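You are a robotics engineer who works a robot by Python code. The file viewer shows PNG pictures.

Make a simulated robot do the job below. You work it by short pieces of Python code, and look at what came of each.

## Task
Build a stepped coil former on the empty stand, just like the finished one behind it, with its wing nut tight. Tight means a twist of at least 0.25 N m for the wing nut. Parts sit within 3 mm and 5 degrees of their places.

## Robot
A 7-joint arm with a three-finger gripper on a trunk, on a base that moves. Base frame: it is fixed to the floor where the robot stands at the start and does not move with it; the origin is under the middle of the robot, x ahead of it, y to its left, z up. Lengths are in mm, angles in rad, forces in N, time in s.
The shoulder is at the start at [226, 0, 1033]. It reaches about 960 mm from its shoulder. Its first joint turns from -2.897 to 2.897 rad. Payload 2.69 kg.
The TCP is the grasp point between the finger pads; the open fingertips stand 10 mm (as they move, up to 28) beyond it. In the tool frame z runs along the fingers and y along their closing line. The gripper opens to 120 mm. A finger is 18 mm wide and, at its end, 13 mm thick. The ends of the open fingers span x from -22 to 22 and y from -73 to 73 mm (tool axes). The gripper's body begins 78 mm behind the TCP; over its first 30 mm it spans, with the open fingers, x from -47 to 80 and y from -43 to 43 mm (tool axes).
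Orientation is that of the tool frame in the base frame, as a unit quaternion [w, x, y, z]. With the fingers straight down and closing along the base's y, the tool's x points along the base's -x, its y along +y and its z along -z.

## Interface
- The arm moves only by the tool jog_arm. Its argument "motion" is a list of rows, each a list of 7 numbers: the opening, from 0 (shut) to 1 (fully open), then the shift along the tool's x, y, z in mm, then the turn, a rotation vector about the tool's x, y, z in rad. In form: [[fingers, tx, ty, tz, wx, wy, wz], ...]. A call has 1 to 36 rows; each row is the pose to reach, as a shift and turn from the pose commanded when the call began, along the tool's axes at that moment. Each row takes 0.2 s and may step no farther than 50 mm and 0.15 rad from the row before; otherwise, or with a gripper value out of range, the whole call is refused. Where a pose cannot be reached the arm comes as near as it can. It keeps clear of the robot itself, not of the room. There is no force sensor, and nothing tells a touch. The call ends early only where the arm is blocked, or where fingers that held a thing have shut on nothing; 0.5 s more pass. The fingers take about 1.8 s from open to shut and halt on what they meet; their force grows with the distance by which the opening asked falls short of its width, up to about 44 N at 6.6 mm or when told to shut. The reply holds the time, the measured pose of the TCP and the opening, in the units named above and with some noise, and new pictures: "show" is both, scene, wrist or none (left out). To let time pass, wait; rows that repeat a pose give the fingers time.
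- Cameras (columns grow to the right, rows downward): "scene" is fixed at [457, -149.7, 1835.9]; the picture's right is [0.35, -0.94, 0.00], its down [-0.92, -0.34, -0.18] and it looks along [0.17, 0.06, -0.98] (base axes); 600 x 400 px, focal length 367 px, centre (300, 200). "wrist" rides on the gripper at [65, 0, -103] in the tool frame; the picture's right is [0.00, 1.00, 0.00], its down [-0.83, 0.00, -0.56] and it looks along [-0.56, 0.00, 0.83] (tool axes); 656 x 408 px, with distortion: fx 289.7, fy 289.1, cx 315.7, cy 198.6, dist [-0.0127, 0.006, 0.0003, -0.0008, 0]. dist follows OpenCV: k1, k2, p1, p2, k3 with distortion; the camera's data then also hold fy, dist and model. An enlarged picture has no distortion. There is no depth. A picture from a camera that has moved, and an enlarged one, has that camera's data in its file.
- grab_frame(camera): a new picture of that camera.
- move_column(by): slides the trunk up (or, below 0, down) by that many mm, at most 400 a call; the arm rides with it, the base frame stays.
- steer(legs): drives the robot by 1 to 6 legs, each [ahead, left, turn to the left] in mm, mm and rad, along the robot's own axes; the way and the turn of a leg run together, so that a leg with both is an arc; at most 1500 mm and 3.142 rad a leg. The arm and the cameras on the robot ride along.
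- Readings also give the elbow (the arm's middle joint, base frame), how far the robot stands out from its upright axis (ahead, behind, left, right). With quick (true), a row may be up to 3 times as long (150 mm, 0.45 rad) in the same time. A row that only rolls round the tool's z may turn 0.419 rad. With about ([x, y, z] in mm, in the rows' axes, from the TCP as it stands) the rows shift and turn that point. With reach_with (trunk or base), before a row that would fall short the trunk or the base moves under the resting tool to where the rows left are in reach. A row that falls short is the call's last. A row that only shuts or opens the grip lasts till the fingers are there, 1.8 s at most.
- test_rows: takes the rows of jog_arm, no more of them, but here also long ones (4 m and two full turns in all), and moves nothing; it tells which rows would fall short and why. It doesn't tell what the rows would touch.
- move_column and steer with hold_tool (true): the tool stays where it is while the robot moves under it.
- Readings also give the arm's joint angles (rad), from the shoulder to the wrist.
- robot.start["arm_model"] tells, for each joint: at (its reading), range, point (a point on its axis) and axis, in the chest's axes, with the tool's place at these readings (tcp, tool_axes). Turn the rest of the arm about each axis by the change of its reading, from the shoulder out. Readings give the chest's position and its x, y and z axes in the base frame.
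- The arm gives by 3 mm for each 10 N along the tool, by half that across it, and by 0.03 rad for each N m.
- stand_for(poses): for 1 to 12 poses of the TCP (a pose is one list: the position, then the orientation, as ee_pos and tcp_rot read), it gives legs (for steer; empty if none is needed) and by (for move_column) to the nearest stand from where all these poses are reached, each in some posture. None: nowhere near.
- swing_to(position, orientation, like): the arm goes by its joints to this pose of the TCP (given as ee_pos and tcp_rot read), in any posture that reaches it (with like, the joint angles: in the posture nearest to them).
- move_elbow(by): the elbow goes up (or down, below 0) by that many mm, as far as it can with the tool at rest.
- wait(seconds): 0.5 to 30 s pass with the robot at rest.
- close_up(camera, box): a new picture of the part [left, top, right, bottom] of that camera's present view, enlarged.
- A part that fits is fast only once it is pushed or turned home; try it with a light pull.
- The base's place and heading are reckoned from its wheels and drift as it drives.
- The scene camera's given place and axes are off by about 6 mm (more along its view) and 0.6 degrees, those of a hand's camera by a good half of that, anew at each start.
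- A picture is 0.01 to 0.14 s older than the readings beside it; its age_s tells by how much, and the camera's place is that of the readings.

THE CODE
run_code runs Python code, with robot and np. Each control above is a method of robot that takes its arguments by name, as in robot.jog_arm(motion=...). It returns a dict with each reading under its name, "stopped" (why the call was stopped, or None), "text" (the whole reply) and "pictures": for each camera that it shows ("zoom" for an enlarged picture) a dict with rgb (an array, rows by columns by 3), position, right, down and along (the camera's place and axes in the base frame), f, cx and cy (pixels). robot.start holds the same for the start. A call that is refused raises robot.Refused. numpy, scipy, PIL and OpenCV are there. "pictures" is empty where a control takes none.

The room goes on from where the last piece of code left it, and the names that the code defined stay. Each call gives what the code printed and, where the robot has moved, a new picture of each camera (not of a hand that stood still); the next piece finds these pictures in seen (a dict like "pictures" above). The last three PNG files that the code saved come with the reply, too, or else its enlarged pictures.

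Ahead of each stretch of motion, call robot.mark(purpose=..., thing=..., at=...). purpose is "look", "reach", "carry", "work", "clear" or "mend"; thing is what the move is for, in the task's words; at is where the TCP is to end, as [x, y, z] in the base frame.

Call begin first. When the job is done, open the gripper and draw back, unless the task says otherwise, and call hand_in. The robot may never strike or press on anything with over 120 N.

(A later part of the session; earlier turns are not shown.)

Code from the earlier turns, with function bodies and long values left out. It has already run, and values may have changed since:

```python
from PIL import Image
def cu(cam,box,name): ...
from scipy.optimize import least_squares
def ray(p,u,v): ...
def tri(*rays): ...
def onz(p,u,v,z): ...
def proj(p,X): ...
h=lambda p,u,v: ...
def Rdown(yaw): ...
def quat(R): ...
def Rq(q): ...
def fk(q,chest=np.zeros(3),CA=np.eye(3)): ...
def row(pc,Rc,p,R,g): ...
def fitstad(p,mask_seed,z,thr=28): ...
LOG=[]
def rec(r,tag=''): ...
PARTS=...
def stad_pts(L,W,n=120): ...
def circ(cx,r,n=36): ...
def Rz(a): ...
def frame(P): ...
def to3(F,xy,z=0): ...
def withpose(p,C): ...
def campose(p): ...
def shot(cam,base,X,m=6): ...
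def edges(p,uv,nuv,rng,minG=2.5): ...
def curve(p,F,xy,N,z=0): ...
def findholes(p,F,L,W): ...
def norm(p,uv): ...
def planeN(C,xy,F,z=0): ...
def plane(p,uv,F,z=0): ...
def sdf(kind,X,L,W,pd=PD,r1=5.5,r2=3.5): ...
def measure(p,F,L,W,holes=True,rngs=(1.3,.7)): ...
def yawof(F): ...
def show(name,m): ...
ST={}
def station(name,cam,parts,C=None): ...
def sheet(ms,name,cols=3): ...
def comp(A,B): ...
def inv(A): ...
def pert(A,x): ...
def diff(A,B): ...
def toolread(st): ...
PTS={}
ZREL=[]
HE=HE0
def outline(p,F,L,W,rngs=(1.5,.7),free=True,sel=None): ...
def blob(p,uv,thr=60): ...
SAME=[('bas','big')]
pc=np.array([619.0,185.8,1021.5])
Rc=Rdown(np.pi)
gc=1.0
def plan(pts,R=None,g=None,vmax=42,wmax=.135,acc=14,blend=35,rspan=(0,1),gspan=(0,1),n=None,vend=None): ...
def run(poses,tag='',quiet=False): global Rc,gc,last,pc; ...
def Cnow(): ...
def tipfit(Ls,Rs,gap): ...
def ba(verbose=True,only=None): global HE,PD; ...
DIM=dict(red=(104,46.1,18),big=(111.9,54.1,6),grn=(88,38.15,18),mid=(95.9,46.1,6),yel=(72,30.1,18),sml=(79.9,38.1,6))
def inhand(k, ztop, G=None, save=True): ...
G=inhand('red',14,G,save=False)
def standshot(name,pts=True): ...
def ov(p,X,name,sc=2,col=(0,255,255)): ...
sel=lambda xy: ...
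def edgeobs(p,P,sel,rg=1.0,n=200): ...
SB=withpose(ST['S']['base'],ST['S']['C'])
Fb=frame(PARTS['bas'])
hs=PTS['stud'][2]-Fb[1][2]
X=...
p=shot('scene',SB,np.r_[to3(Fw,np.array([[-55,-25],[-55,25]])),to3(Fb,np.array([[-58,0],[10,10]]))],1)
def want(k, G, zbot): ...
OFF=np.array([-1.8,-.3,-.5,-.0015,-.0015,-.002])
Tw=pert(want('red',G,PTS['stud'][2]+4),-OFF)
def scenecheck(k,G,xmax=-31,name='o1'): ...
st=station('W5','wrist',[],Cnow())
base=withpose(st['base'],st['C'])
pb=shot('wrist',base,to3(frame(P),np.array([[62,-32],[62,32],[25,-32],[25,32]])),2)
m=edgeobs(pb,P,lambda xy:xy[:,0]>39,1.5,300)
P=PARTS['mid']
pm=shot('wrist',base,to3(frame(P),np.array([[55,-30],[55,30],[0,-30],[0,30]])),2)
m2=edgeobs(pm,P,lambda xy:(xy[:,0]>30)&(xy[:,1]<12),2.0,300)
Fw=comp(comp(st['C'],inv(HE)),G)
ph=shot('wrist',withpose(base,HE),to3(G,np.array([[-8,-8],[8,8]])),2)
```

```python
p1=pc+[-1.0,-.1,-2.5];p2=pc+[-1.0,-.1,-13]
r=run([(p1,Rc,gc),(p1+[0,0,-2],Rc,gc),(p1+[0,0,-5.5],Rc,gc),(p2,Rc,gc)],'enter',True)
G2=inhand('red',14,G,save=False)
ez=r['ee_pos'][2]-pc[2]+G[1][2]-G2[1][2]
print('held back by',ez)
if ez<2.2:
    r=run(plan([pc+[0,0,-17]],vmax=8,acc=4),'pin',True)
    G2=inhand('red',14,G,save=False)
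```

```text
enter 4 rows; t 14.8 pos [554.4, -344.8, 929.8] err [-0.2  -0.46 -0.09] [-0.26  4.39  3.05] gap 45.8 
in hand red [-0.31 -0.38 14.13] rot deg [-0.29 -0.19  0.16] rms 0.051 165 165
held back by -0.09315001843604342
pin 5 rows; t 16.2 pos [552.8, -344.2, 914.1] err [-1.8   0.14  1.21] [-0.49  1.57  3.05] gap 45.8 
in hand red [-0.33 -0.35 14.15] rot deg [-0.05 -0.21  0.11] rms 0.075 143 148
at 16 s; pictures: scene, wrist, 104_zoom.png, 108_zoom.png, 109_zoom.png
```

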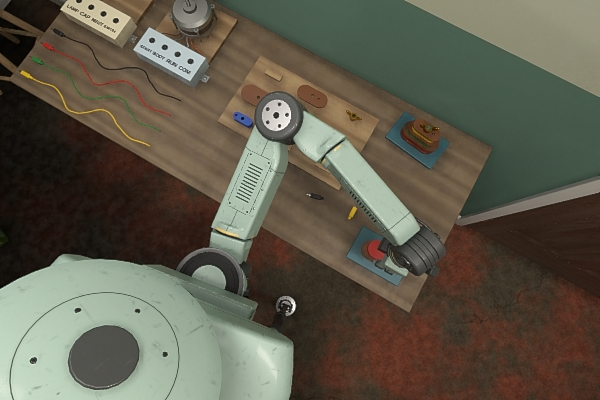

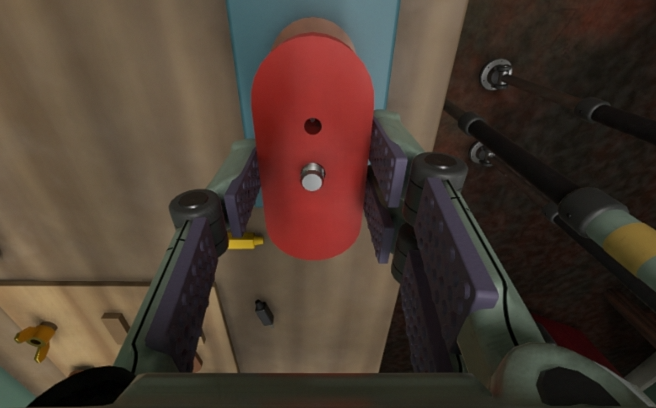

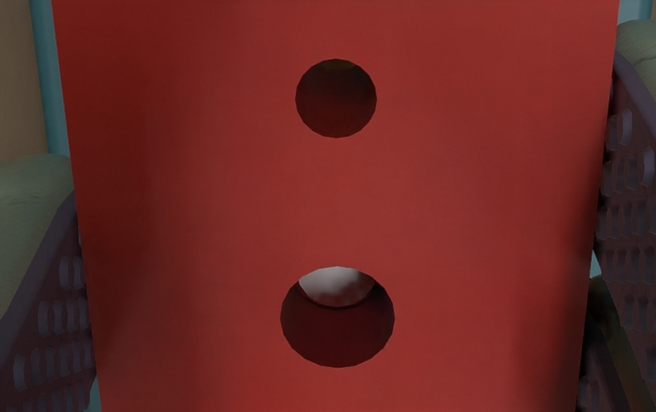

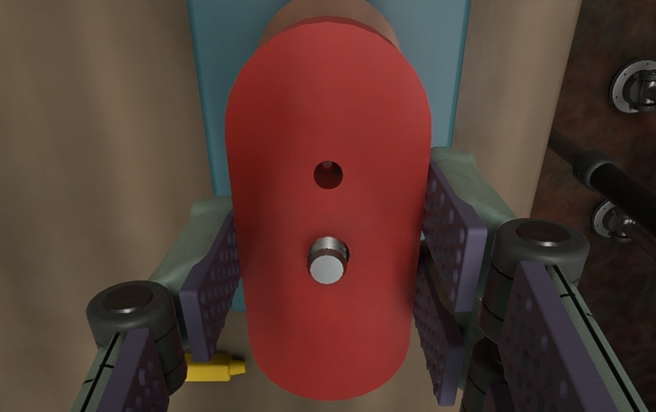

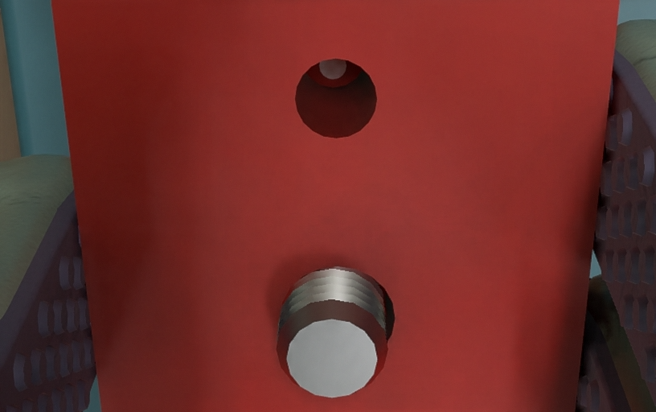

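```python
r=run(plan([[pc[0]+.2,pc[1],849.3]],vmax=18,acc=6),'seat red',True)
def seatcheck(name,k,ztop,xmin=26):
    # height of the part's top from its size and place in the wrist camera, against the stud tip
    base=withpose(robot.grab_frame(camera='wrist')['pictures']['wrist'],Cnow())
    p=shot('wrist',base,np.array([PTS['stud'],PTS['pin']]),26)
    Fb=frame(PARTS['bas'])
    ov(p,np.r_[to3(Fb,circ(0,4.05,24)[0],PTS['stud'][2]-Fb[1][2]),to3(Fb,circ(21,1.2,12)[0],PTS['pin'][2]-Fb[1][2]),to3(Fb,stad_pts(*DIM[k][:2],100)[0],ztop)],name)
seatcheck('o1','red',18)
```

```text
seat red 7 rows; t 17.8 pos [553.8, -345.1, 849.8] err [-1.   -0.76  0.5 ] [0.81 0.04 0.24] gap 45.8
at 18 s; pictures: scene, wrist, o1.png
```

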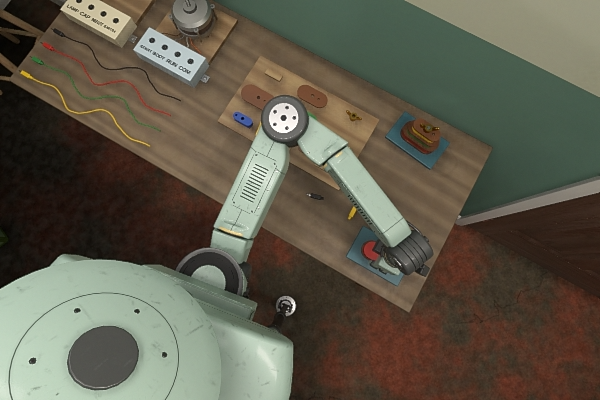

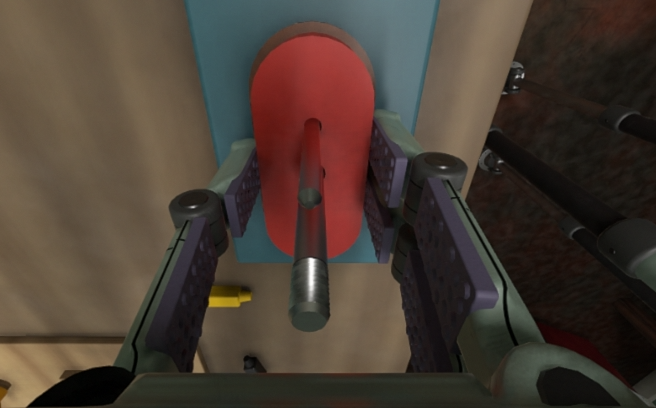

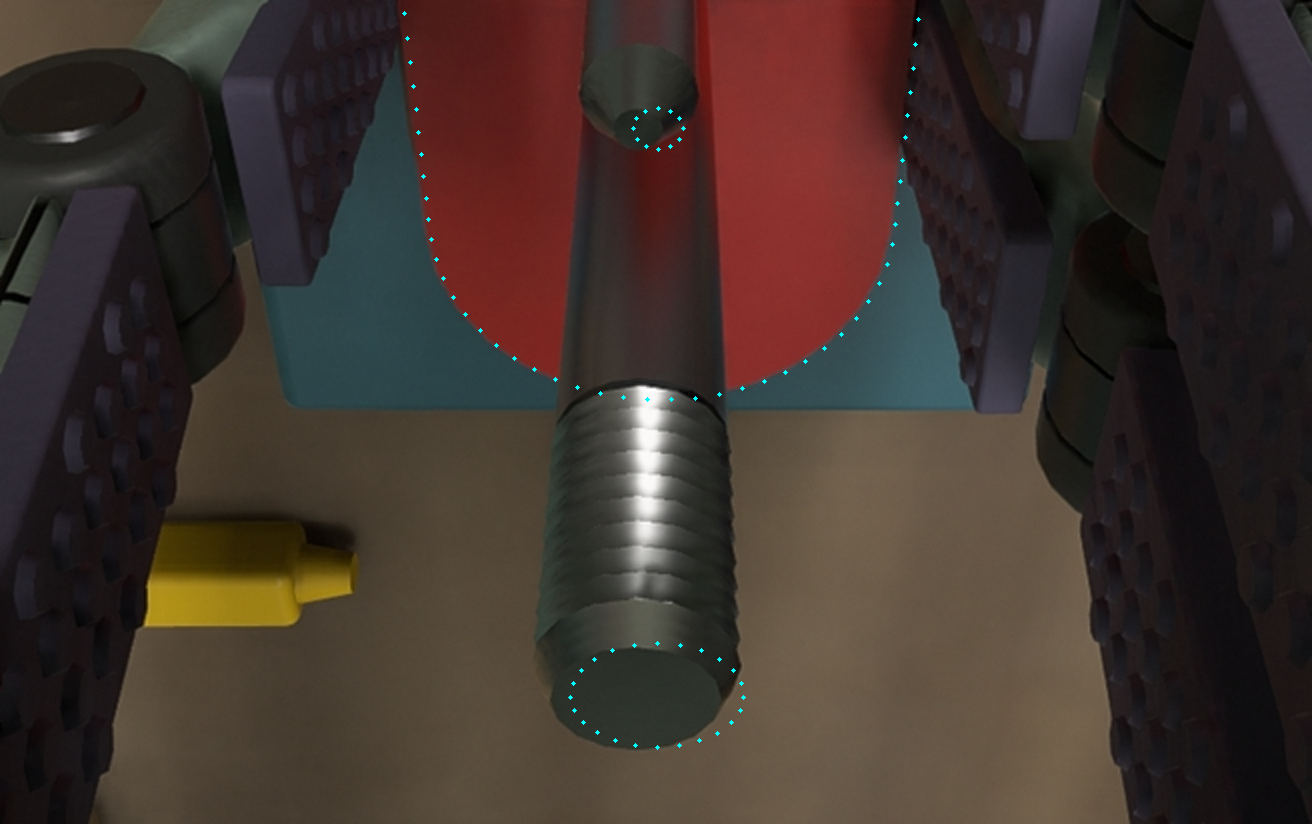

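```python
def tipz(g): return 28-56.5+np.sqrt(56.5**2-(g/2-18.6)**2)
OFFT=np.array([-.3,-.5,-.6,-.0005,0,-.002])
def fetch(k,thing,gopen,ztip,above=22,grel=None):
    global gc
    P=PARTS[k];Tg=pert((Rdown(P[3]),np.array([P[0],P[1],ztip+tipz(DIM[k][1])])),-OFFT)
    robot.mark(purpose='clear',thing=held,at=[pc[0],pc[1],950])
    g0=gc;gc=(grel or gopen)/120
    ps=[(pc,Rc,gc)]+plan([[pc[0],pc[1],985],[Tg[1][0],Tg[1][1],925],Tg[1]+[0,0,above]],Tg[0],gopen/120,blend=[42,40],vmax=45,acc=12,rspan=(.15,.92),gspan=(.15,.8))
    gc=g0
    return Tg,ps
held='red block'
Tg,ps=fetch('big','large brown plate',70,809.5)
print(np.array([p[0] for p in ps]))
```

```text
[[ 554.8  -344.34  849.3 ]
 [ 554.8  -344.34  854.91]
 [ 554.8  -344.34  871.74]
 [ 554.8  -344.34  899.78]
 [ 554.8  -344.34  938.97]
 [ 563.33 -331.12  976.97]
 [ 586.51 -295.18  978.85]
 [ 609.96 -258.81  974.3 ]
 [ 633.42 -222.45  969.74]
 [ 656.87 -186.08  965.19]
 [ 680.32 -149.72  960.64]
 [ 703.78 -113.35  956.09]
 [ 727.23  -76.99  951.54]
 [ 750.68  -40.62  946.99]
 [ 774.14   -4.26  942.44]
 [ 797.59   32.1   937.89]
 [ 821.05   68.47  933.33]
 [ 844.49  104.82  928.64]
 [ 861.98  131.94  909.38]
 [ 863.99  135.06  881.9 ]
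 [ 863.99  135.06  865.07]
 [ 863.99  135.06  859.46]]
at 18 s; pictures: none, as the robot has not moved
```

```python
def clear(thing,g,z=946):
    global gc
    robot.mark(purpose='clear',thing=thing,at=[float(pc[0]),float(pc[1]),z])
    gc=g/120
    run([(pc,Rc,gc)]+plan([[pc[0],pc[1],z]],vmax=36,acc=14),'clear',True)
def fetch(k,thing,gopen,ztip,above=0,dx=0):
    P=PARTS[k];R=Rdown(P[3]);Tg=pert((R,np.array([P[0],P[1],ztip+tipz(DIM[k][1])])+dx*R[:,0]),-OFFT)
    robot.mark(purpose='reach',thing=thing,at=[float(v) for v in Tg[1]])
    run(plan([[Tg[1][0],Tg[1][1],935],Tg[1]+[0,0,above]],Tg[0],gopen/120,blend=48,vmax=45,acc=10,rspan=(0,.85),gspan=(.1,.75)),'reach '+k)
    return Tg
clear('red block',64)
st=station('W6','wrist',[],Cnow());base=withpose(st['base'],st['C'])
st['ps']=shot('wrist',base,np.array([PTS['stud'],PTS['pin']]),18)
Image.fromarray(st['ps']['rgb']).save('o2.png')
Tg=fetch('big','large brown plate',70,809.8)
st=station('W7','wrist',['big','blu'],Cnow())
```

```text
clear 7 rows; t 20.1 pos [554.3, -344.7, 947.7] err [-0.5  -0.36  1.7 ] [ 0.58 -2.78  0.24] gap 63.6 
reach big 19 rows; t 24.2 pos [865.5, 135.0, 837.7] err [ 1.51 -0.06 -0.06] [ 1.03  1.29 -4.35] gap 69.7 ('q', [-1.129, 1.66, 1.545, 1.728, 1.48, 1.587, 1.143], 'chest', [263.1, -1.0, 1033.9])
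big (array([864.12, 134.99, 819.74]), np.float64(-100.05), array([112.12,  54.21,  21.03,   5.31,   3.4 ]), np.float64(0.073), 174)
blu None
at 24 s; pictures: scene, wrist, o2.png
```

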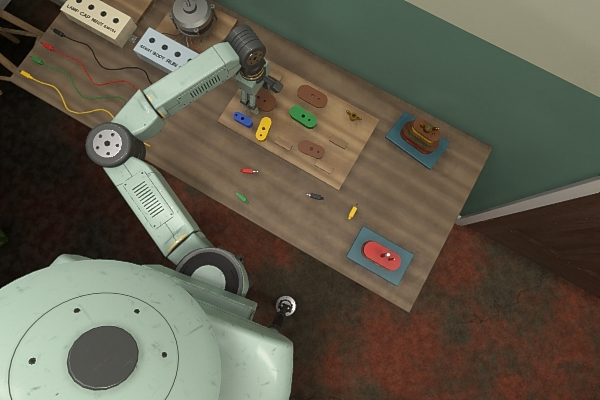

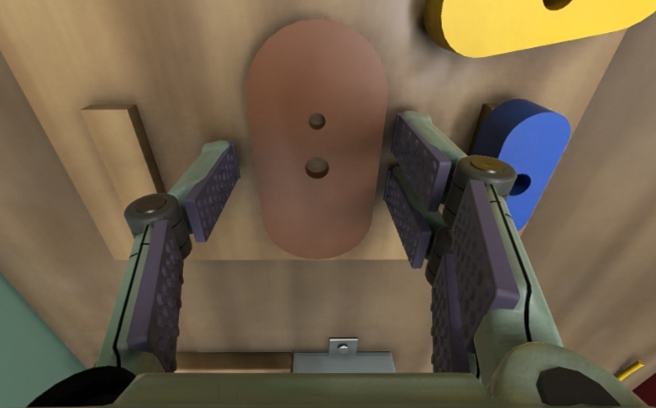

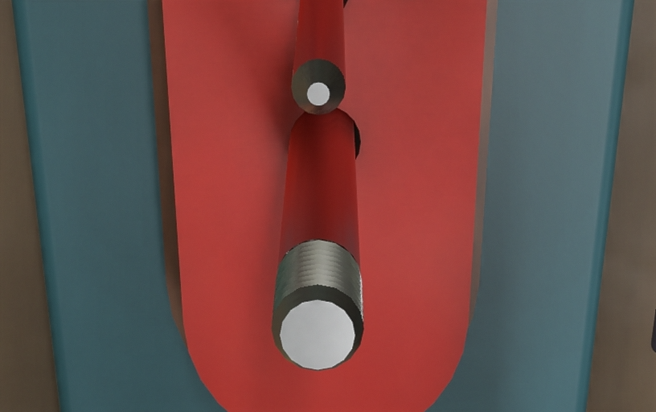

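```python
st=ST['W6']
a,ra=blob(st['ps'],(317,335),90);b,rb=blob(st['ps'],(318,94),90);print(ra,rb)
st['pts']={'stud':(norm(st['ps'],a),.0003),'pin':(norm(st['ps'],b),.0003)}
ba(only=['bas','stud','pin','W5','W6','W7','big'])
def grip(k,short=5,shift=(0,0,0)):
    return run([(pc+shift,Rc,(DIM[k][1]-short)/120)],'grip '+k,True)
grip('big')
G=inhand('big',18)
```

```text
35.864888819968456 11.255546841497692
cost 278.8 HE [-5.56  1.04  7.51] [0.88 3.98 2.49] sd [1.12 1.08 1.18] PD [21.01  5.29  3.39]
big [863.82 134.75 819.93] -99.91 [111.87  54.1 ] [0.34 0.33 0.31]
bas [ 554.18 -344.39  818.06] -99.5 [111.87  54.09] [0.44 0.44 0.52]
stud [ 554.21 -344.39  906.32] [0.44 0.44 0.53]
pin [ 550.73 -365.1   889.77] [0.45 0.44 0.62]
W5 vis-read [0.61 0.39 0.24] [ 0.17 -0.24 -1.36] vis-cmd [-0.39 -0.37  1.05] [-0.08  4.15  1.69]
W6 vis-read [-0.84  0.11 -0.74] [0.39 1.03 0.41] vis-cmd [-1.34 -0.25  0.96] [ 0.97 -1.74  0.65]
W7 vis-read [-0.23 -0.19 -0.04] [ 0.11 -0.18  1.74] vis-cmd [ 1.28 -0.24 -0.1 ] [ 1.14  1.11 -2.61]
grip big 1 rows; t 25.4 pos [865.5, 134.9, 837.7] err [ 1.51 -0.16 -0.06] [ 1.03  1.29 -4.35] gap 53.8 
in hand big [ 0.25 -0.31 17.89] rot deg [-0.23 -0.04  0.07] rms 0.071 169 170
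at 25 s; pictures: scene, wrist, ih.png
```

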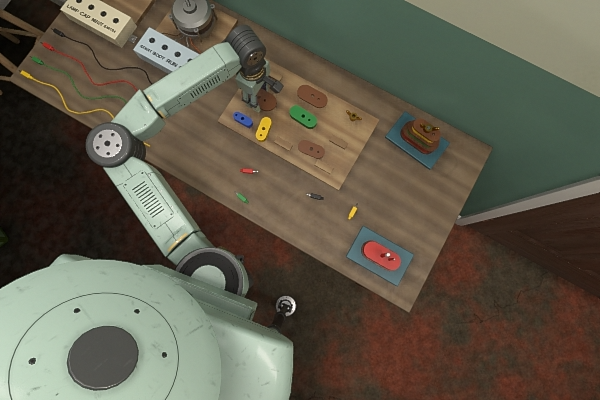

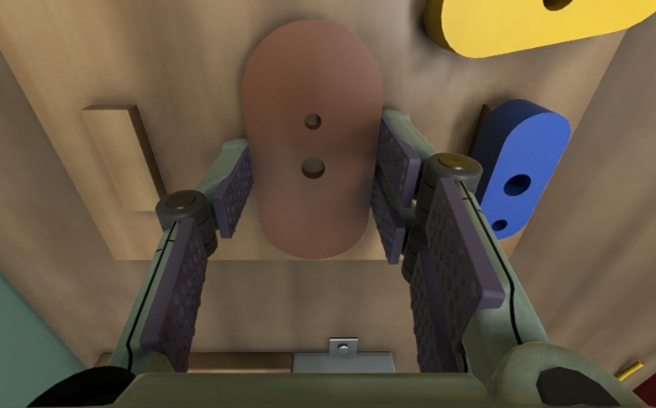

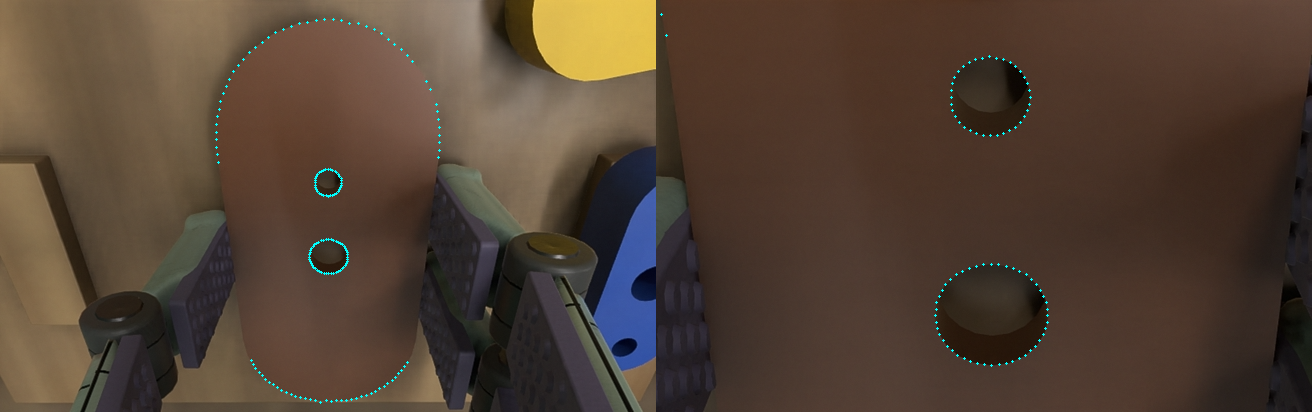

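```python
OFF=np.array([-1.3,-.35,.4,0,0,.001])
def carry(k,thing,G,zseat,hov=3.5):
    Tw=pert(want(k,G,PTS['stud'][2]+hov),-OFF);Te=want(k,G,PARTS['bas'][2]+zseat)
    robot.mark(purpose='carry',thing=thing,at=[float(v) for v in Te[1]])
    ps=plan([[pc[0],pc[1],925],Tw[1]+[0,0,36],Tw[1]+[0,0,1.5]],Tw[0],blend=[42,40],vmax=43,acc=10,rspan=(.08,.88))
    ps.append((Tw[1],Tw[0],gc))
    run(ps,'carry '+k)
def holeview(G,name='o2',k=None):
    base=withpose(robot.grab_frame(camera='wrist')['pictures']['wrist'],HE)
    p=shot('wrist',base,to3(G,np.array([[-8,-8],[8,8]])),2)
    r=LOG[-1]['r'];dz=PTS['stud'][2]-(r['ee_pos'][2]-G[1][2])
    ov(p,to3(G,circ(0,4.05,36)[0],dz),name);return p
carry('big','large brown plate',G,18)
G=inhand('big',18,G,save=False)
e=scenecheck('big',G,-36)
ph=holeview(G)
```

```text
carry big 21 rows; t 29.9 pos [554.6, -343.8, 934.6] err [-0.57 -0.08  1.29] [-1.74  1.26 -0.09] gap 53.8 ('q', [-0.059, 1.88, 1.354, 2.115, 1.201, 1.588, -0.358], 'chest', [263.1, -1.0, 1033.7])
in hand big [ 0.25 -0.3  17.91] rot deg [-0.17 -0.03  0.03] rms 0.063 171 172
scene: underside hole - stud [0.3  0.88 3.92] rms 0.15 55 age 0.074 | by readings [0.7  0.22 4.36]
at 30 s; pictures: scene, wrist, o1.png, o2.png
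```

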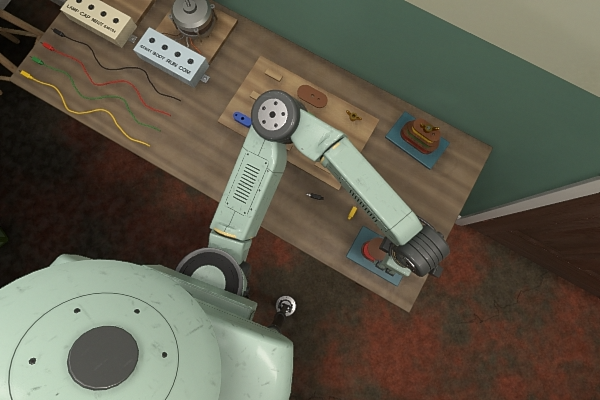

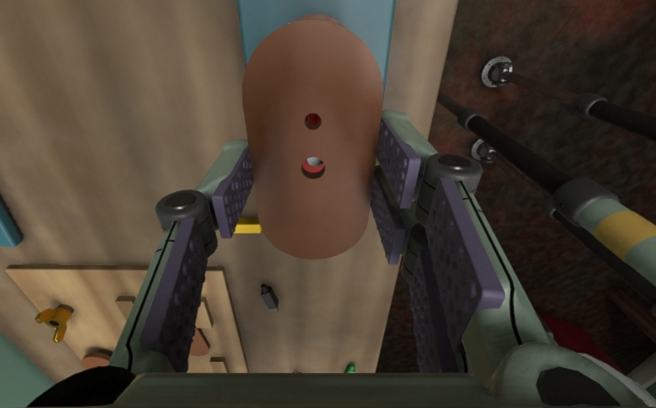

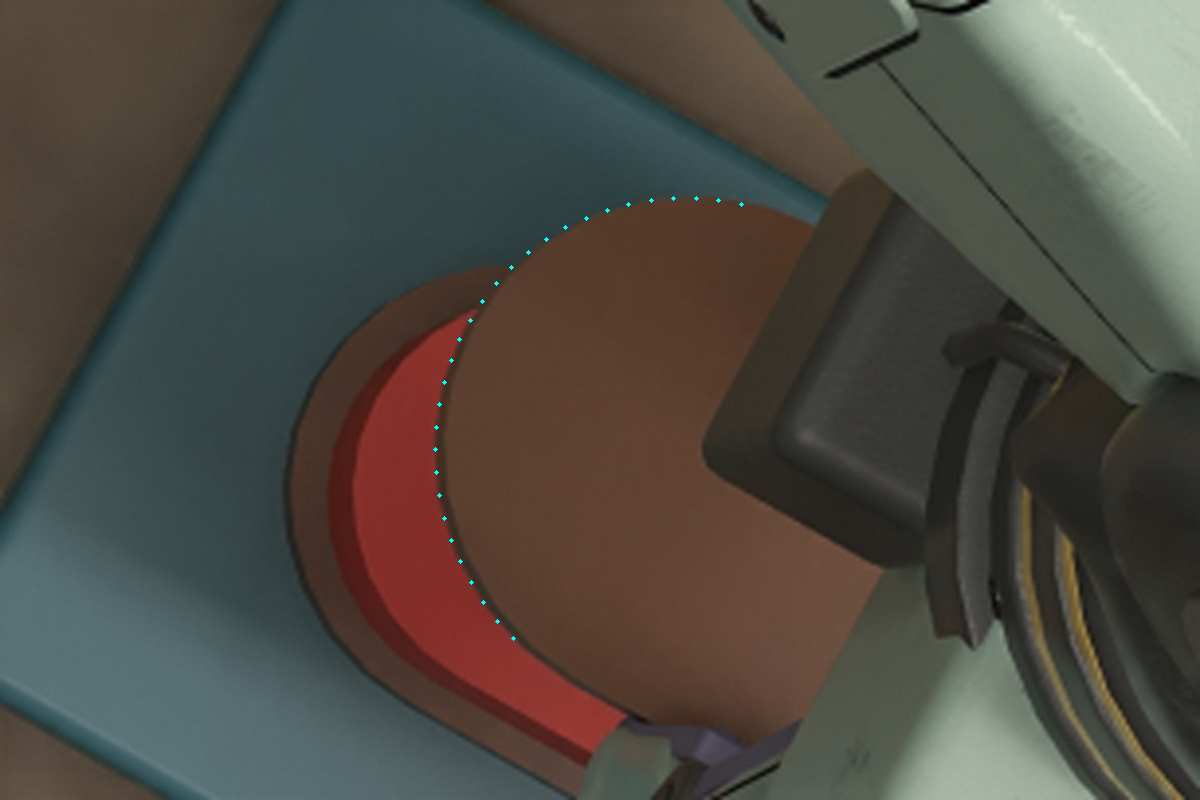

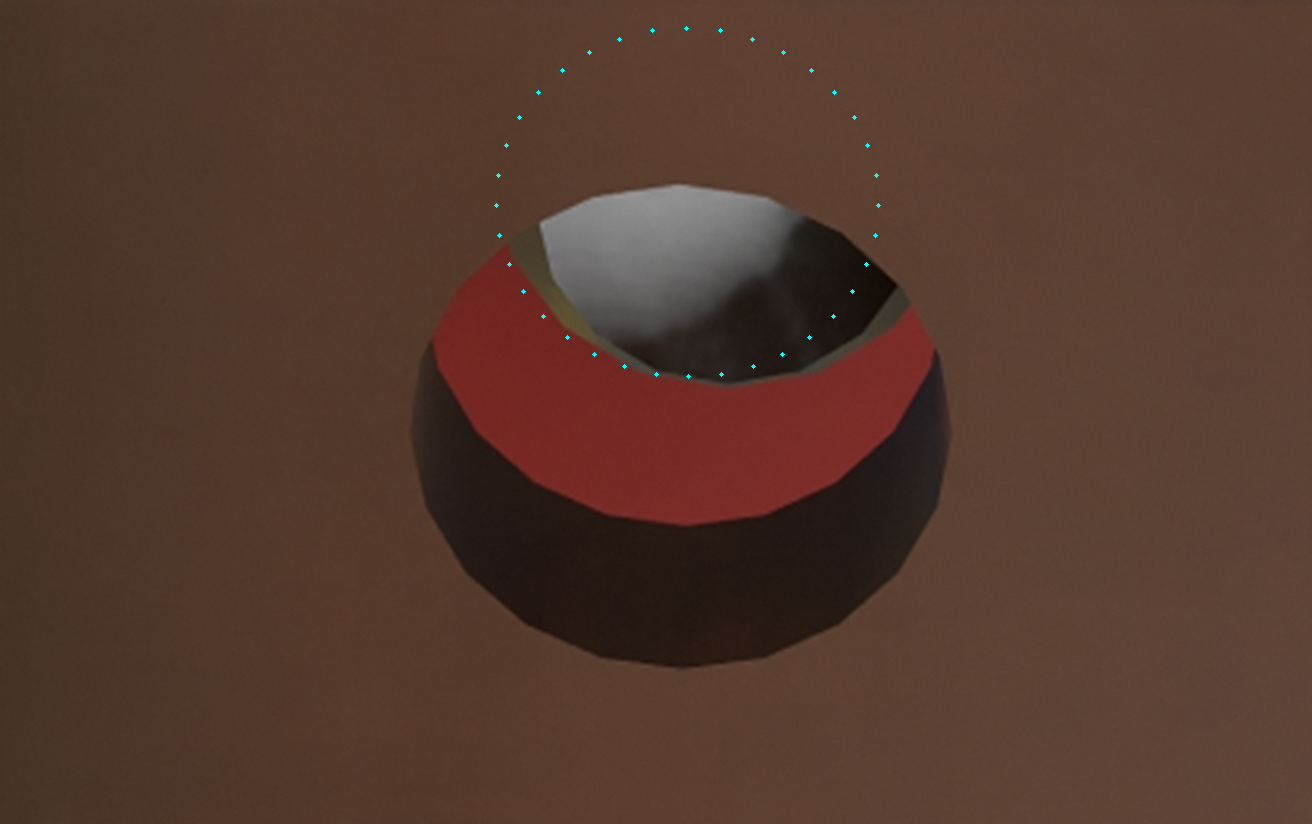

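```python
def insert(k,G,dxy,zseat,first=11):
    t=DIM[k][2]
    p1=pc+[dxy[0],dxy[1],-1.5]
    r=run([(p1,Rc,gc),(p1+[0,0,-1.8],Rc,gc),(p1+[0,0,-5],Rc,gc),(p1+[0,0,1.5-first],Rc,gc)],'enter',True)
    G2=inhand(k,0,G,save=False);ez=r['ee_pos'][2]-pc[2]+G[1][2]-G2[1][2];print('held back by',round(ez,2))
    if ez>2.6: return False
    zs=want(k,G,PARTS['bas'][2]+zseat)[1][2]-1.0
    r=run(plan([[pc[0]+.4,pc[1],zs]],vmax=15,acc=4),'seat',True)
    return True
ok=insert('big',G,(-.8,.2),18)
seatcheck('o1','big',24)
```

```text
enter 4 rows; t 31.0 pos [553.7, -343.6, 922.0] err [-0.67 -0.08 -0.31] [-0.22  2.56 -0.09] gap 53.8 
in hand big [ 0.24 -0.27 18.05] rot deg [ 0.01 -0.16 -0.05] rms 0.09 154 168
held back by -0.45
seat 8 rows; t 33.0 pos [554.0, -343.3, 858.8] err [-0.77  0.22 -0.17] [ 1.08  1.03 -0.09] gap 53.8
at 33 s; pictures: scene, wrist, o1.png
```

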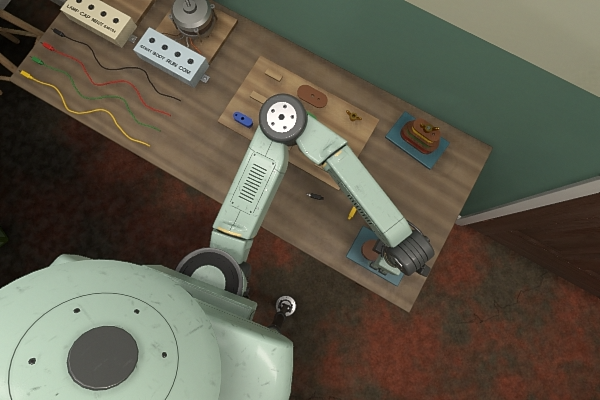

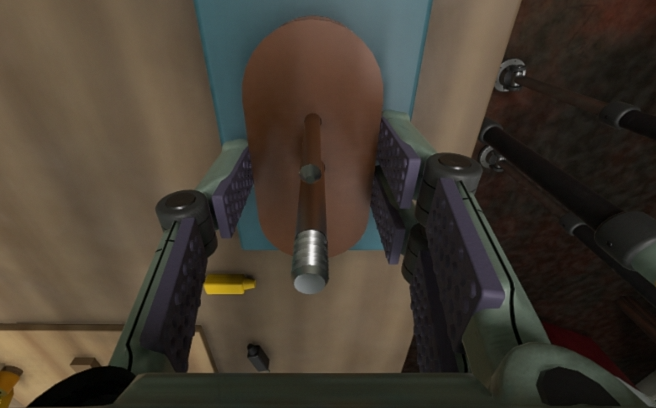

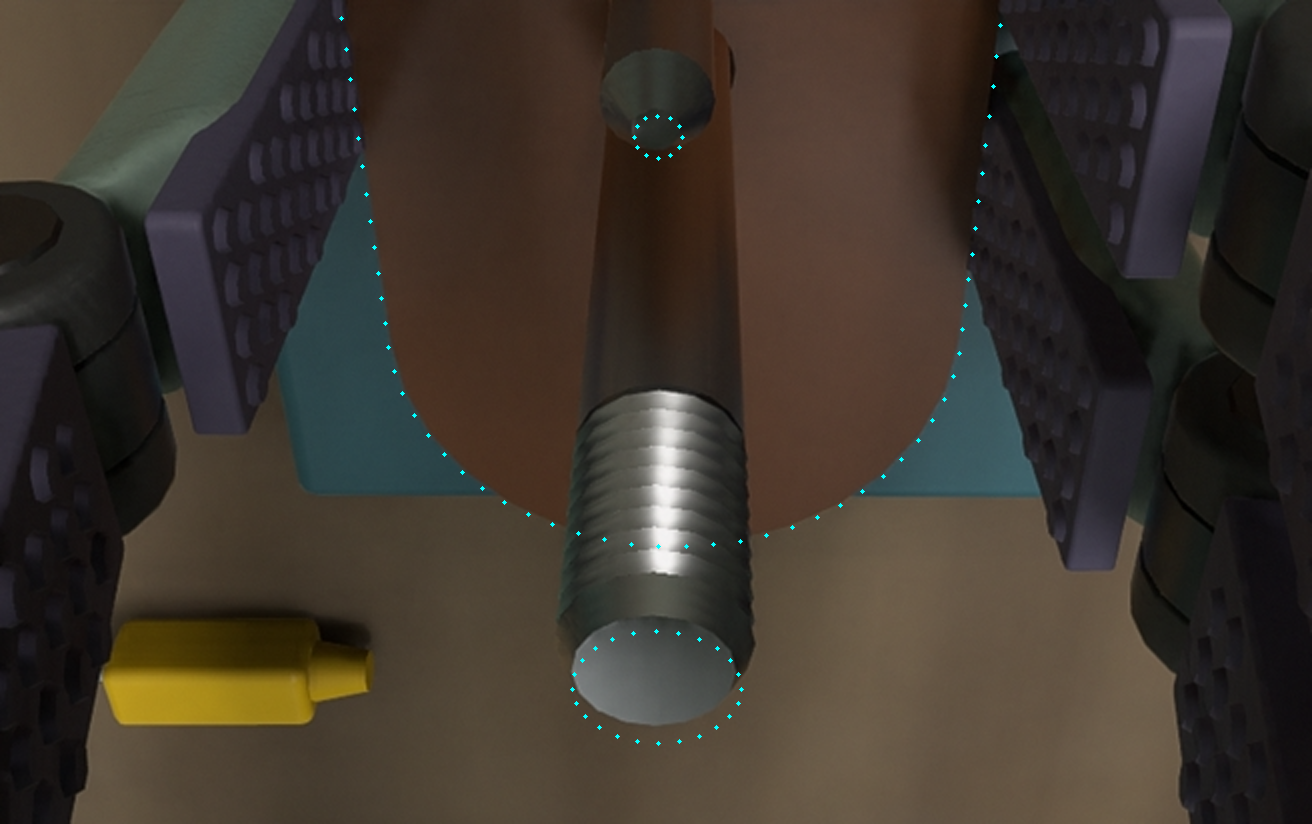

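```python
def topview(name,k):
    st=station(name,'wrist',[],Cnow());base=withpose(st['base'],st['C'])
    st['ps']=shot('wrist',base,np.array([PTS['stud'],PTS['pin']]),18)
    st['pb']=shot('wrist',base,np.r_[to3(frame(PARTS['bas']),stad_pts(122,64,24)[0]),to3(frame(PARTS['bas']),stad_pts(100,60,24)[0],70)],3)
clear('large brown plate',68)
topview('W8','big')
OFFT=np.array([.8,-.3,-.2,.0005,.0005,-.002])
Tg=fetch('grn','green block',52,810.5)
st=station('W9','wrist',['grn'],Cnow())
print('part in tool frame',comp(inv(comp(st['C'],inv(HE))),st['obs']['grn']['F'])[1])
```

```text
clear 6 rows; t 35.0 pos [553.4, -344.4, 946.5] err [-1.37 -0.88  0.5 ] [ 1.08  1.03 -0.09] gap 68.0 
reach grn 17 rows; t 38.9 pos [853.2, -9.4, 837.8] err [-0.09 -1.26 -0.9 ] [ 0.16 -2.31  4.68] gap 52.9 ('q', [-0.911, 1.644, 1.52, 1.847, 1.489, 1.597, 0.869], 'chest', [263.1, -1.0, 1033.5])
grn (array([854.51,  -9.59, 823.99]), np.float64(-103.98), array([87.76, 37.99, 20.96,  5.27,  3.4 ]), np.float64(0.044), 184)
part in tool frame [-0.12 -1.28 13.81]
at 39 s; pictures: scene, wrist, 154_zoom.png, 155_zoom.png, 159_zoom.png
```

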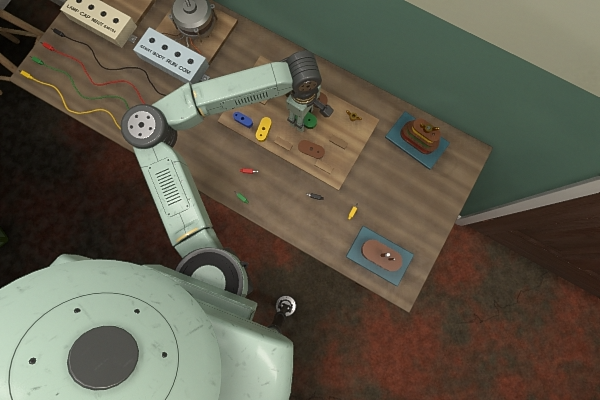

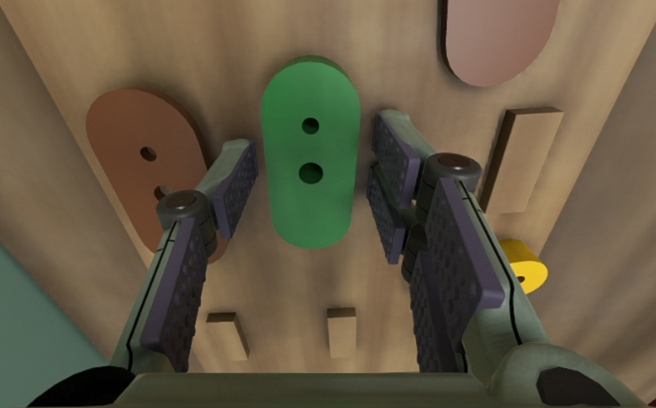

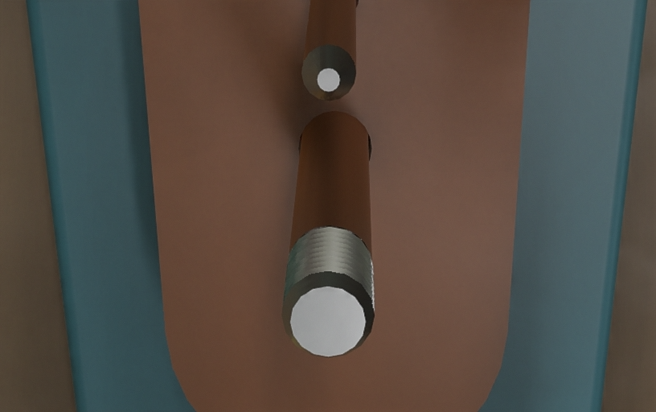

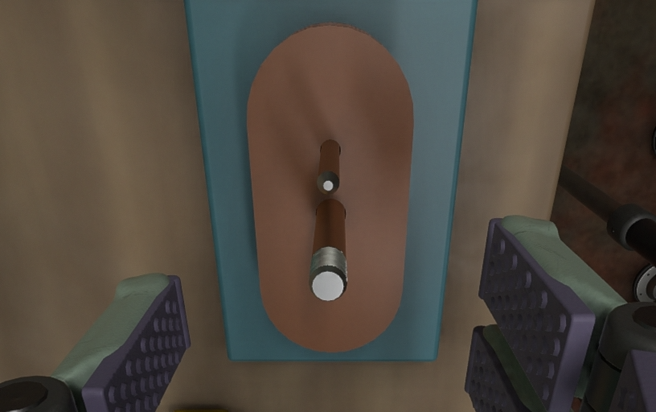

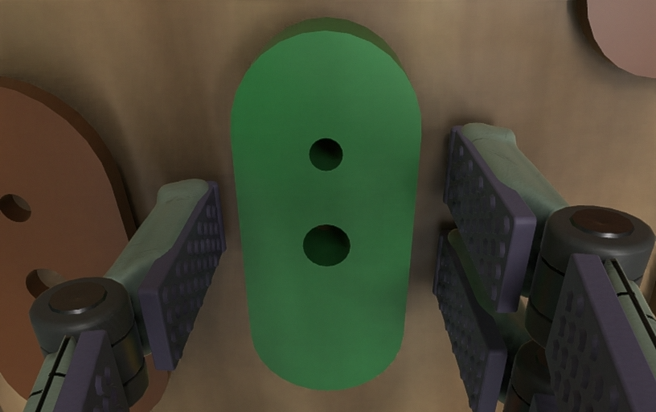

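```python
def addtips(name):
    st=ST[name];p=st['ps']
    a,ra=blob(p,proj(p,PTS['stud']),90);off=a-proj(p,PTS['stud']);b,rb=blob(p,proj(p,PTS['pin'])+off,90);print('tip radii',ra,rb)
    if 2.9<ra/rb<3.6: st['pts']={'stud':(norm(p,a),.0003),'pin':(norm(p,b),.0003)}
addtips('W8')
ba(only=['bas','stud','W8','W9','mid','yel','sml'])
grip('grn')
G=inhand('grn',14,save=False)
OFF=np.array([-.6,-.35,.7,0,.001,.001])
assert abs(last['finger_gap']-38)<2.5
carry('grn','green block',G,24)
G=inhand('grn',14,G,save=False)
e=scenecheck('grn',G,-32)
```

```text
tip radii 36.01103270266993 11.32602684669552
cost 299.5 HE [-5.63  1.09  7.5 ] [1.01 4.21 2.74] sd [1.1  1.01 1.1 ] PD [21.02  5.29  3.39]
mid [923.73 -11.51 819.88] -99.87 [95.92 46.13] [0.35 0.32 0.29]
yel [778.89  84.86 823.88] -179.33 [72.02 30.14] [0.31 0.31 0.28]
sml [773.31 -63.88 811.89] -92.98 [79.9  38.11] [0.32 0.31 0.3 ]
bas [ 554.25 -344.57  818.02] -99.5 [111.89  54.1 ] [0.41 0.41 0.5 ]
stud [ 554.28 -344.57  906.33] [0.4  0.41 0.49]
W8 vis-read [-0.16  0.63  0.25] [ 0.06 -0.2   0.73] vis-cmd [-1.53 -0.26  0.75] [1.14 0.83 0.64]
W9 vis-read [-0.35  0.79  0.31] [-0.12  0.14  0.04] vis-cmd [-0.44 -0.47 -0.59] [ 0.03 -2.16  4.71]
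grip grn 1 rows; t 40.0 pos [853.2, -9.4, 837.9] err [-0.09 -1.26 -0.8 ] [ 1.73 -1.08 -5.32] gap 38.1 
in hand grn [-0.41 -0.32 14.32] rot deg [-0.25 -0.13  0.05] rms 0.045 158 158
carry grn 19 rows; t 44.1 pos [553.0, -345.3, 941.7] err [-1.44 -0.77  0.25] [ 3.78 -2.23 -5.34] gap 38.1 ('q', [-0.054, 1.911, 1.349, 2.101, 1.171, 1.583, -0.347], 'chest', [263.1, -1.0, 1033.4])
in hand grn [-0.38 -0.32 14.33] rot deg [-0.21 -0.12  0.1 ] rms 0.053 153 154
scene: underside hole - stud [-1.33 -0.84  3.27] rms 0.06 50 age 0.113 | by readings [-0.72 -0.34  3.05]
at 44 s; pictures: scene, wrist, o1.png
```

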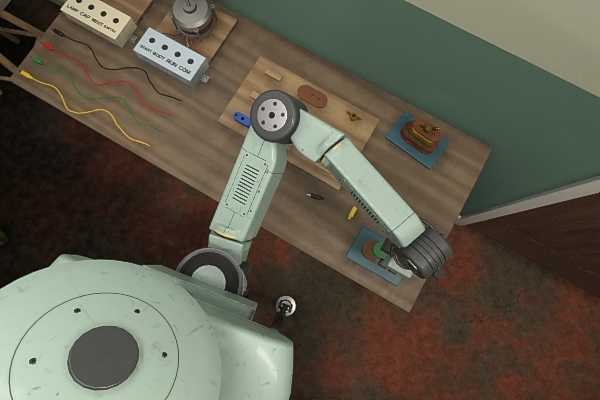

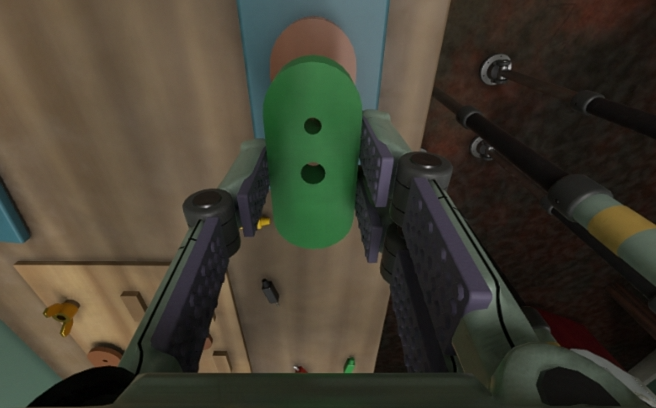

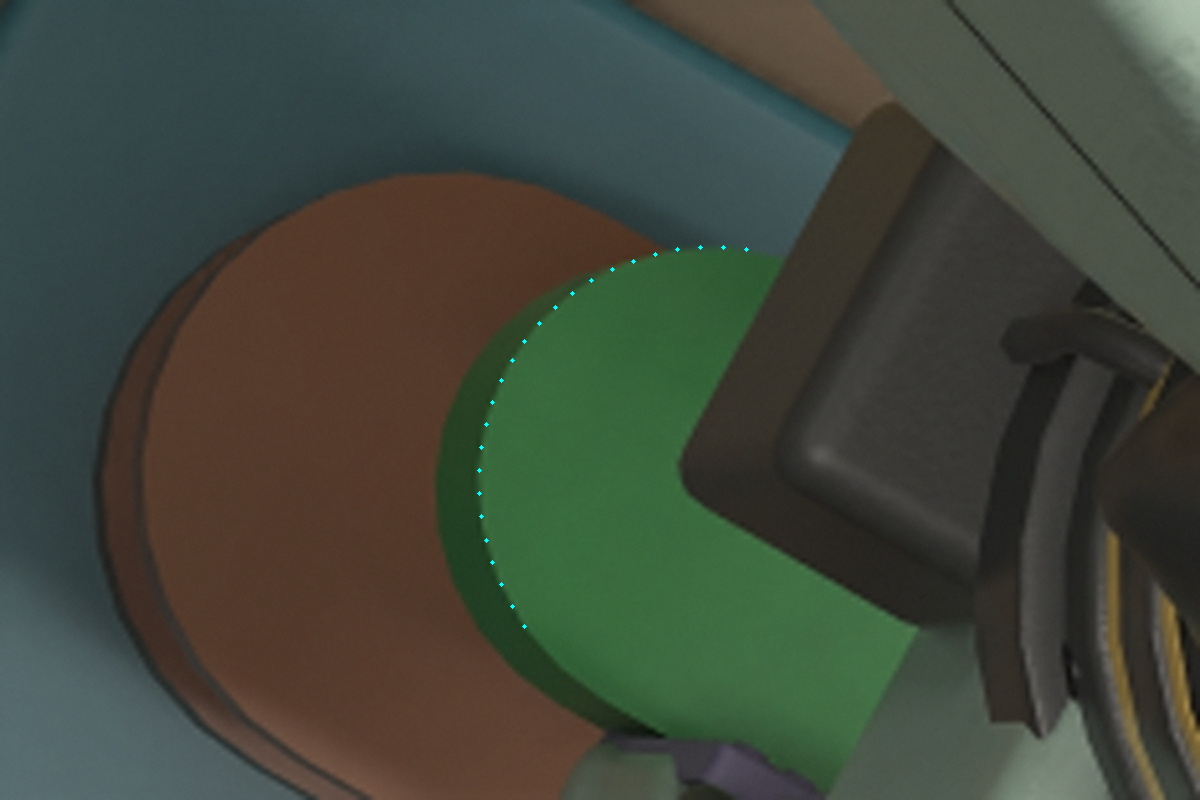

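```python
def regtop(new,k,h,stn):
    B=PARTS['bas'];PARTS[new]=[B[0],B[1],B[2]+h,B[3],*DIM[k]]
    p=withpose(ST[stn]['pb'],ST[stn]['C'])
    m=outline(p,frame(PARTS[new]),*DIM[k][:2],rngs=(1.0,.6));show(new,m);ST[stn]['obs'][new]=m
    SAME.append((new,k));ZREL.append((new,'bas',h,.3))
def hovercheck(name,k,G,top,xmin,far=None):
    st=station(name,'wrist',[],Cnow());base=withpose(st['base'],st['C'])
    P=PARTS[top];pb=shot('wrist',base,to3(frame(P),np.array([[P[4]/2+6,-32],[P[4]/2+6,32],[15,-32],[15,32]])),2)
    m=outline(pb,frame(P),P[4],P[5],rngs=(1.8,.6),free=False,sel=lambda xy:xy[:,0]>xmin);st['obs'][top]=m;ms=[m]
    if far:
        P=PARTS[far];pm=shot('wrist',base,to3(frame(P),np.array([[55,-30],[55,30],[0,-30],[0,30]])),2)
        m2=edgeobs(pm,P,lambda xy:(xy[:,0]>36)&(xy[:,1]<12),2.0,300);st['obs'][far]=m2;ms.append(m2)
    ba(only=['stud',top,name])
    Fw=comp(comp(st['C'],inv(HE)),G);e=to3(Fw,[0,0],-DIM[k][2])[0]-PTS['stud'];print('wrist: hole - stud',e,diff(Fw,frame(PARTS['bas']))[3:]*1000)
    sheet(ms,'sh',2);return e
regtop('t1','big',24,'W8')
e2=hovercheck('W10','grn',G,'t1',25,'mid')
```

```text
t1 (array([ 554.26, -343.85,  842.02]), np.float64(-99.44), array([112.22,  54.2 ]), np.float64(0.066), 158)
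cost 321.8 HE [-5.68  1.07  7.49] [0.93 4.4  2.69] sd [1.04 0.94 0.99] PD [21.01  5.29  3.39]
t1 [ 554.34 -343.84  842.29] -99.43 [111.89  54.08] [0.4  0.39 0.35]
stud [ 554.35 -344.52  906.44] [0.38 0.39 0.46]
W10 vis-read [-0.19 -0.08  0.35] [-0.3   0.93  0.6 ] vis-cmd [-1.63 -0.84  0.6 ] [ 3.48 -1.3  -4.75]
wrist: hole - stud [-1.01 -0.47  3.28] [ 3.11 -3.03 -6.59]
at 44 s; pictures: sh.png
```

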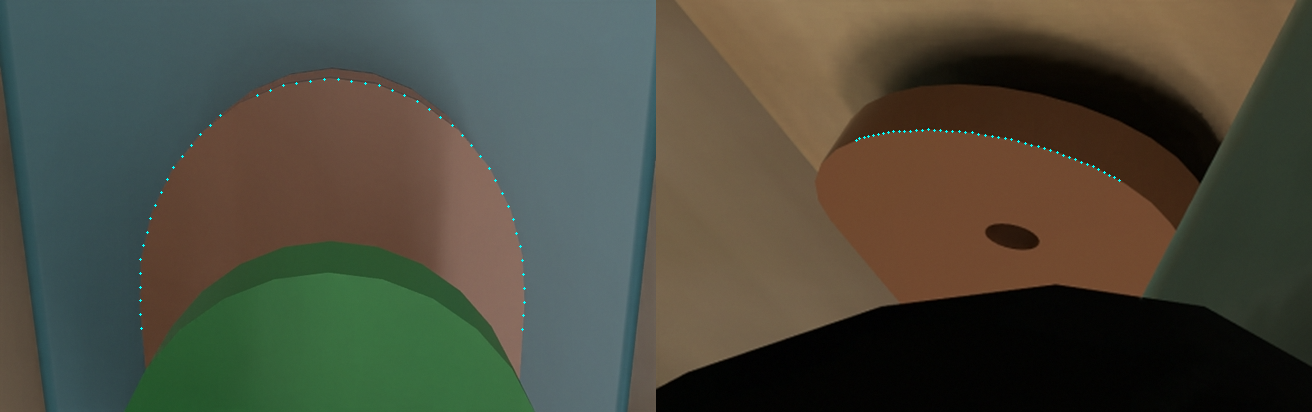

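```python
def insert(k,G,dxy,zseat,first=11,dxs=0):
    p1=pc+[dxy[0],dxy[1],-1.0]
    r=run([(p1,Rc,gc),(p1+[0,0,-1.6],Rc,gc),(p1+[0,0,-5],Rc,gc),(p1+[0,0,1.0-first],Rc,gc)],'enter',True)
    G2=inhand(k,0,G,save=False);ez=r['ee_pos'][2]-pc[2]+G[1][2]-G2[1][2];print('held back by',round(ez,2))
    if ez>2.6: return False
    zs=want(k,G,PARTS['bas'][2]+zseat)[1][2]-.8
    r=run(plan([[pc[0]+dxs,pc[1],zs]],vmax=15,acc=4),'seat',True)
    return True
ok=insert('grn',G,(.95,.5),24)
seatcheck('o1','grn',42)
```

```text
enter 4 rows; t 45.3 pos [554.7, -344.4, 929.2] err [-0.69 -0.37 -1.25] [ 3.78 -2.23 -5.34] gap 38.1 
in hand grn [-0.41 -0.33 14.34] rot deg [-0.29 -0.13  0.09] rms 0.056 154 155
held back by -1.26
seat 8 rows; t 47.2 pos [554.8, -343.3, 874.5] err [-0.59  0.73  0.75] [ 2.48 -0.7  -5.35] gap 38.1
at 47 s; pictures: scene, wrist, o1.png
```

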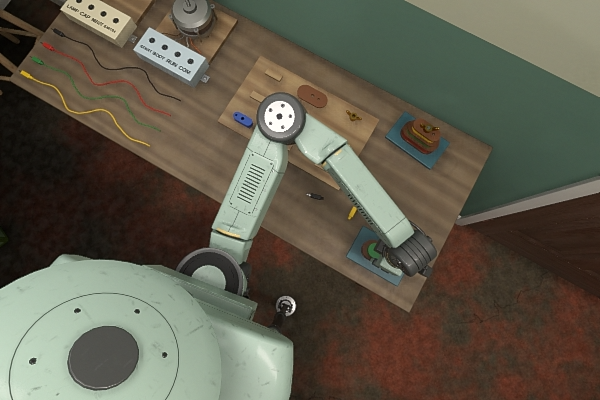

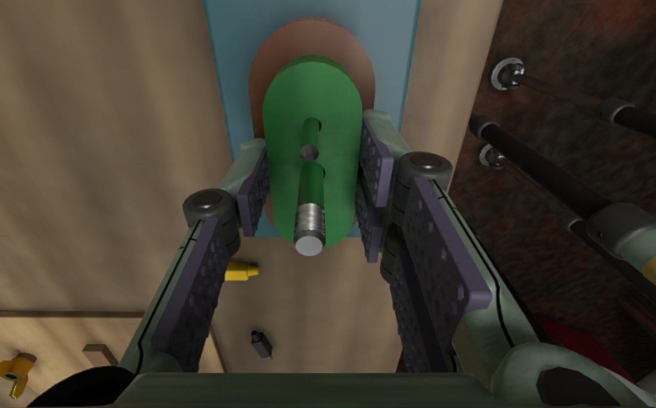

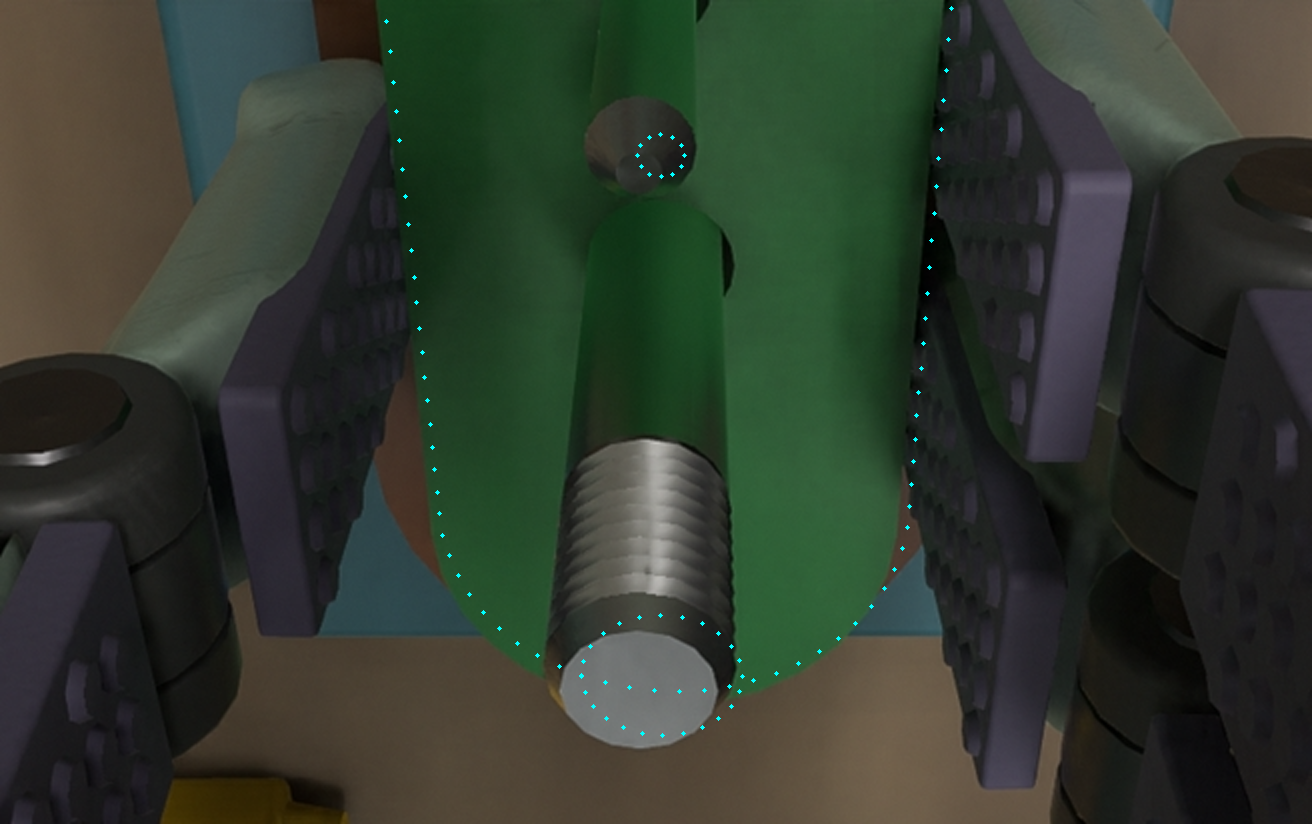

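```python
clear('green block',56)
topview('W11','grn')
OFFT=np.array([0,-.4,-.4,.0005,0,-.001])
Tg=fetch('mid','middle brown plate',62,809.8)
st=station('W12','wrist',['mid'],Cnow())
print('part in tool frame',comp(inv(comp(st['C'],inv(HE))),st['obs']['mid']['F'])[1])
```

```text
clear 6 rows; t 49.2 pos [554.2, -344.3, 945.5] err [-1.19 -0.27 -0.5 ] [ 2.48 -0.7  -5.35] gap 55.6 
reach mid 18 rows; t 53.2 pos [922.4, -11.1, 838.0] err [-1.34 -0.03 -0.02] [ 3.56  2.58 -0.11] gap 61.6 ('q', [-0.764, 1.63, 1.525, 1.56, 1.511, 1.618, 0.944], 'chest', [263.1, -1.0, 1033.4])
mid None
Traceback (most recent call last):
  File "code38", line 7, in <module>
    print('part in tool frame',comp(inv(comp(st['C'],inv(HE))),st['obs']['mid']['F'])[1])
                                                               ~~~~~~~~~^^^^^^^
KeyError: 'mid'
at 53 s; pictures: scene, wrist, 189_zoom.png, 190_zoom.png, 194_zoom.png
```

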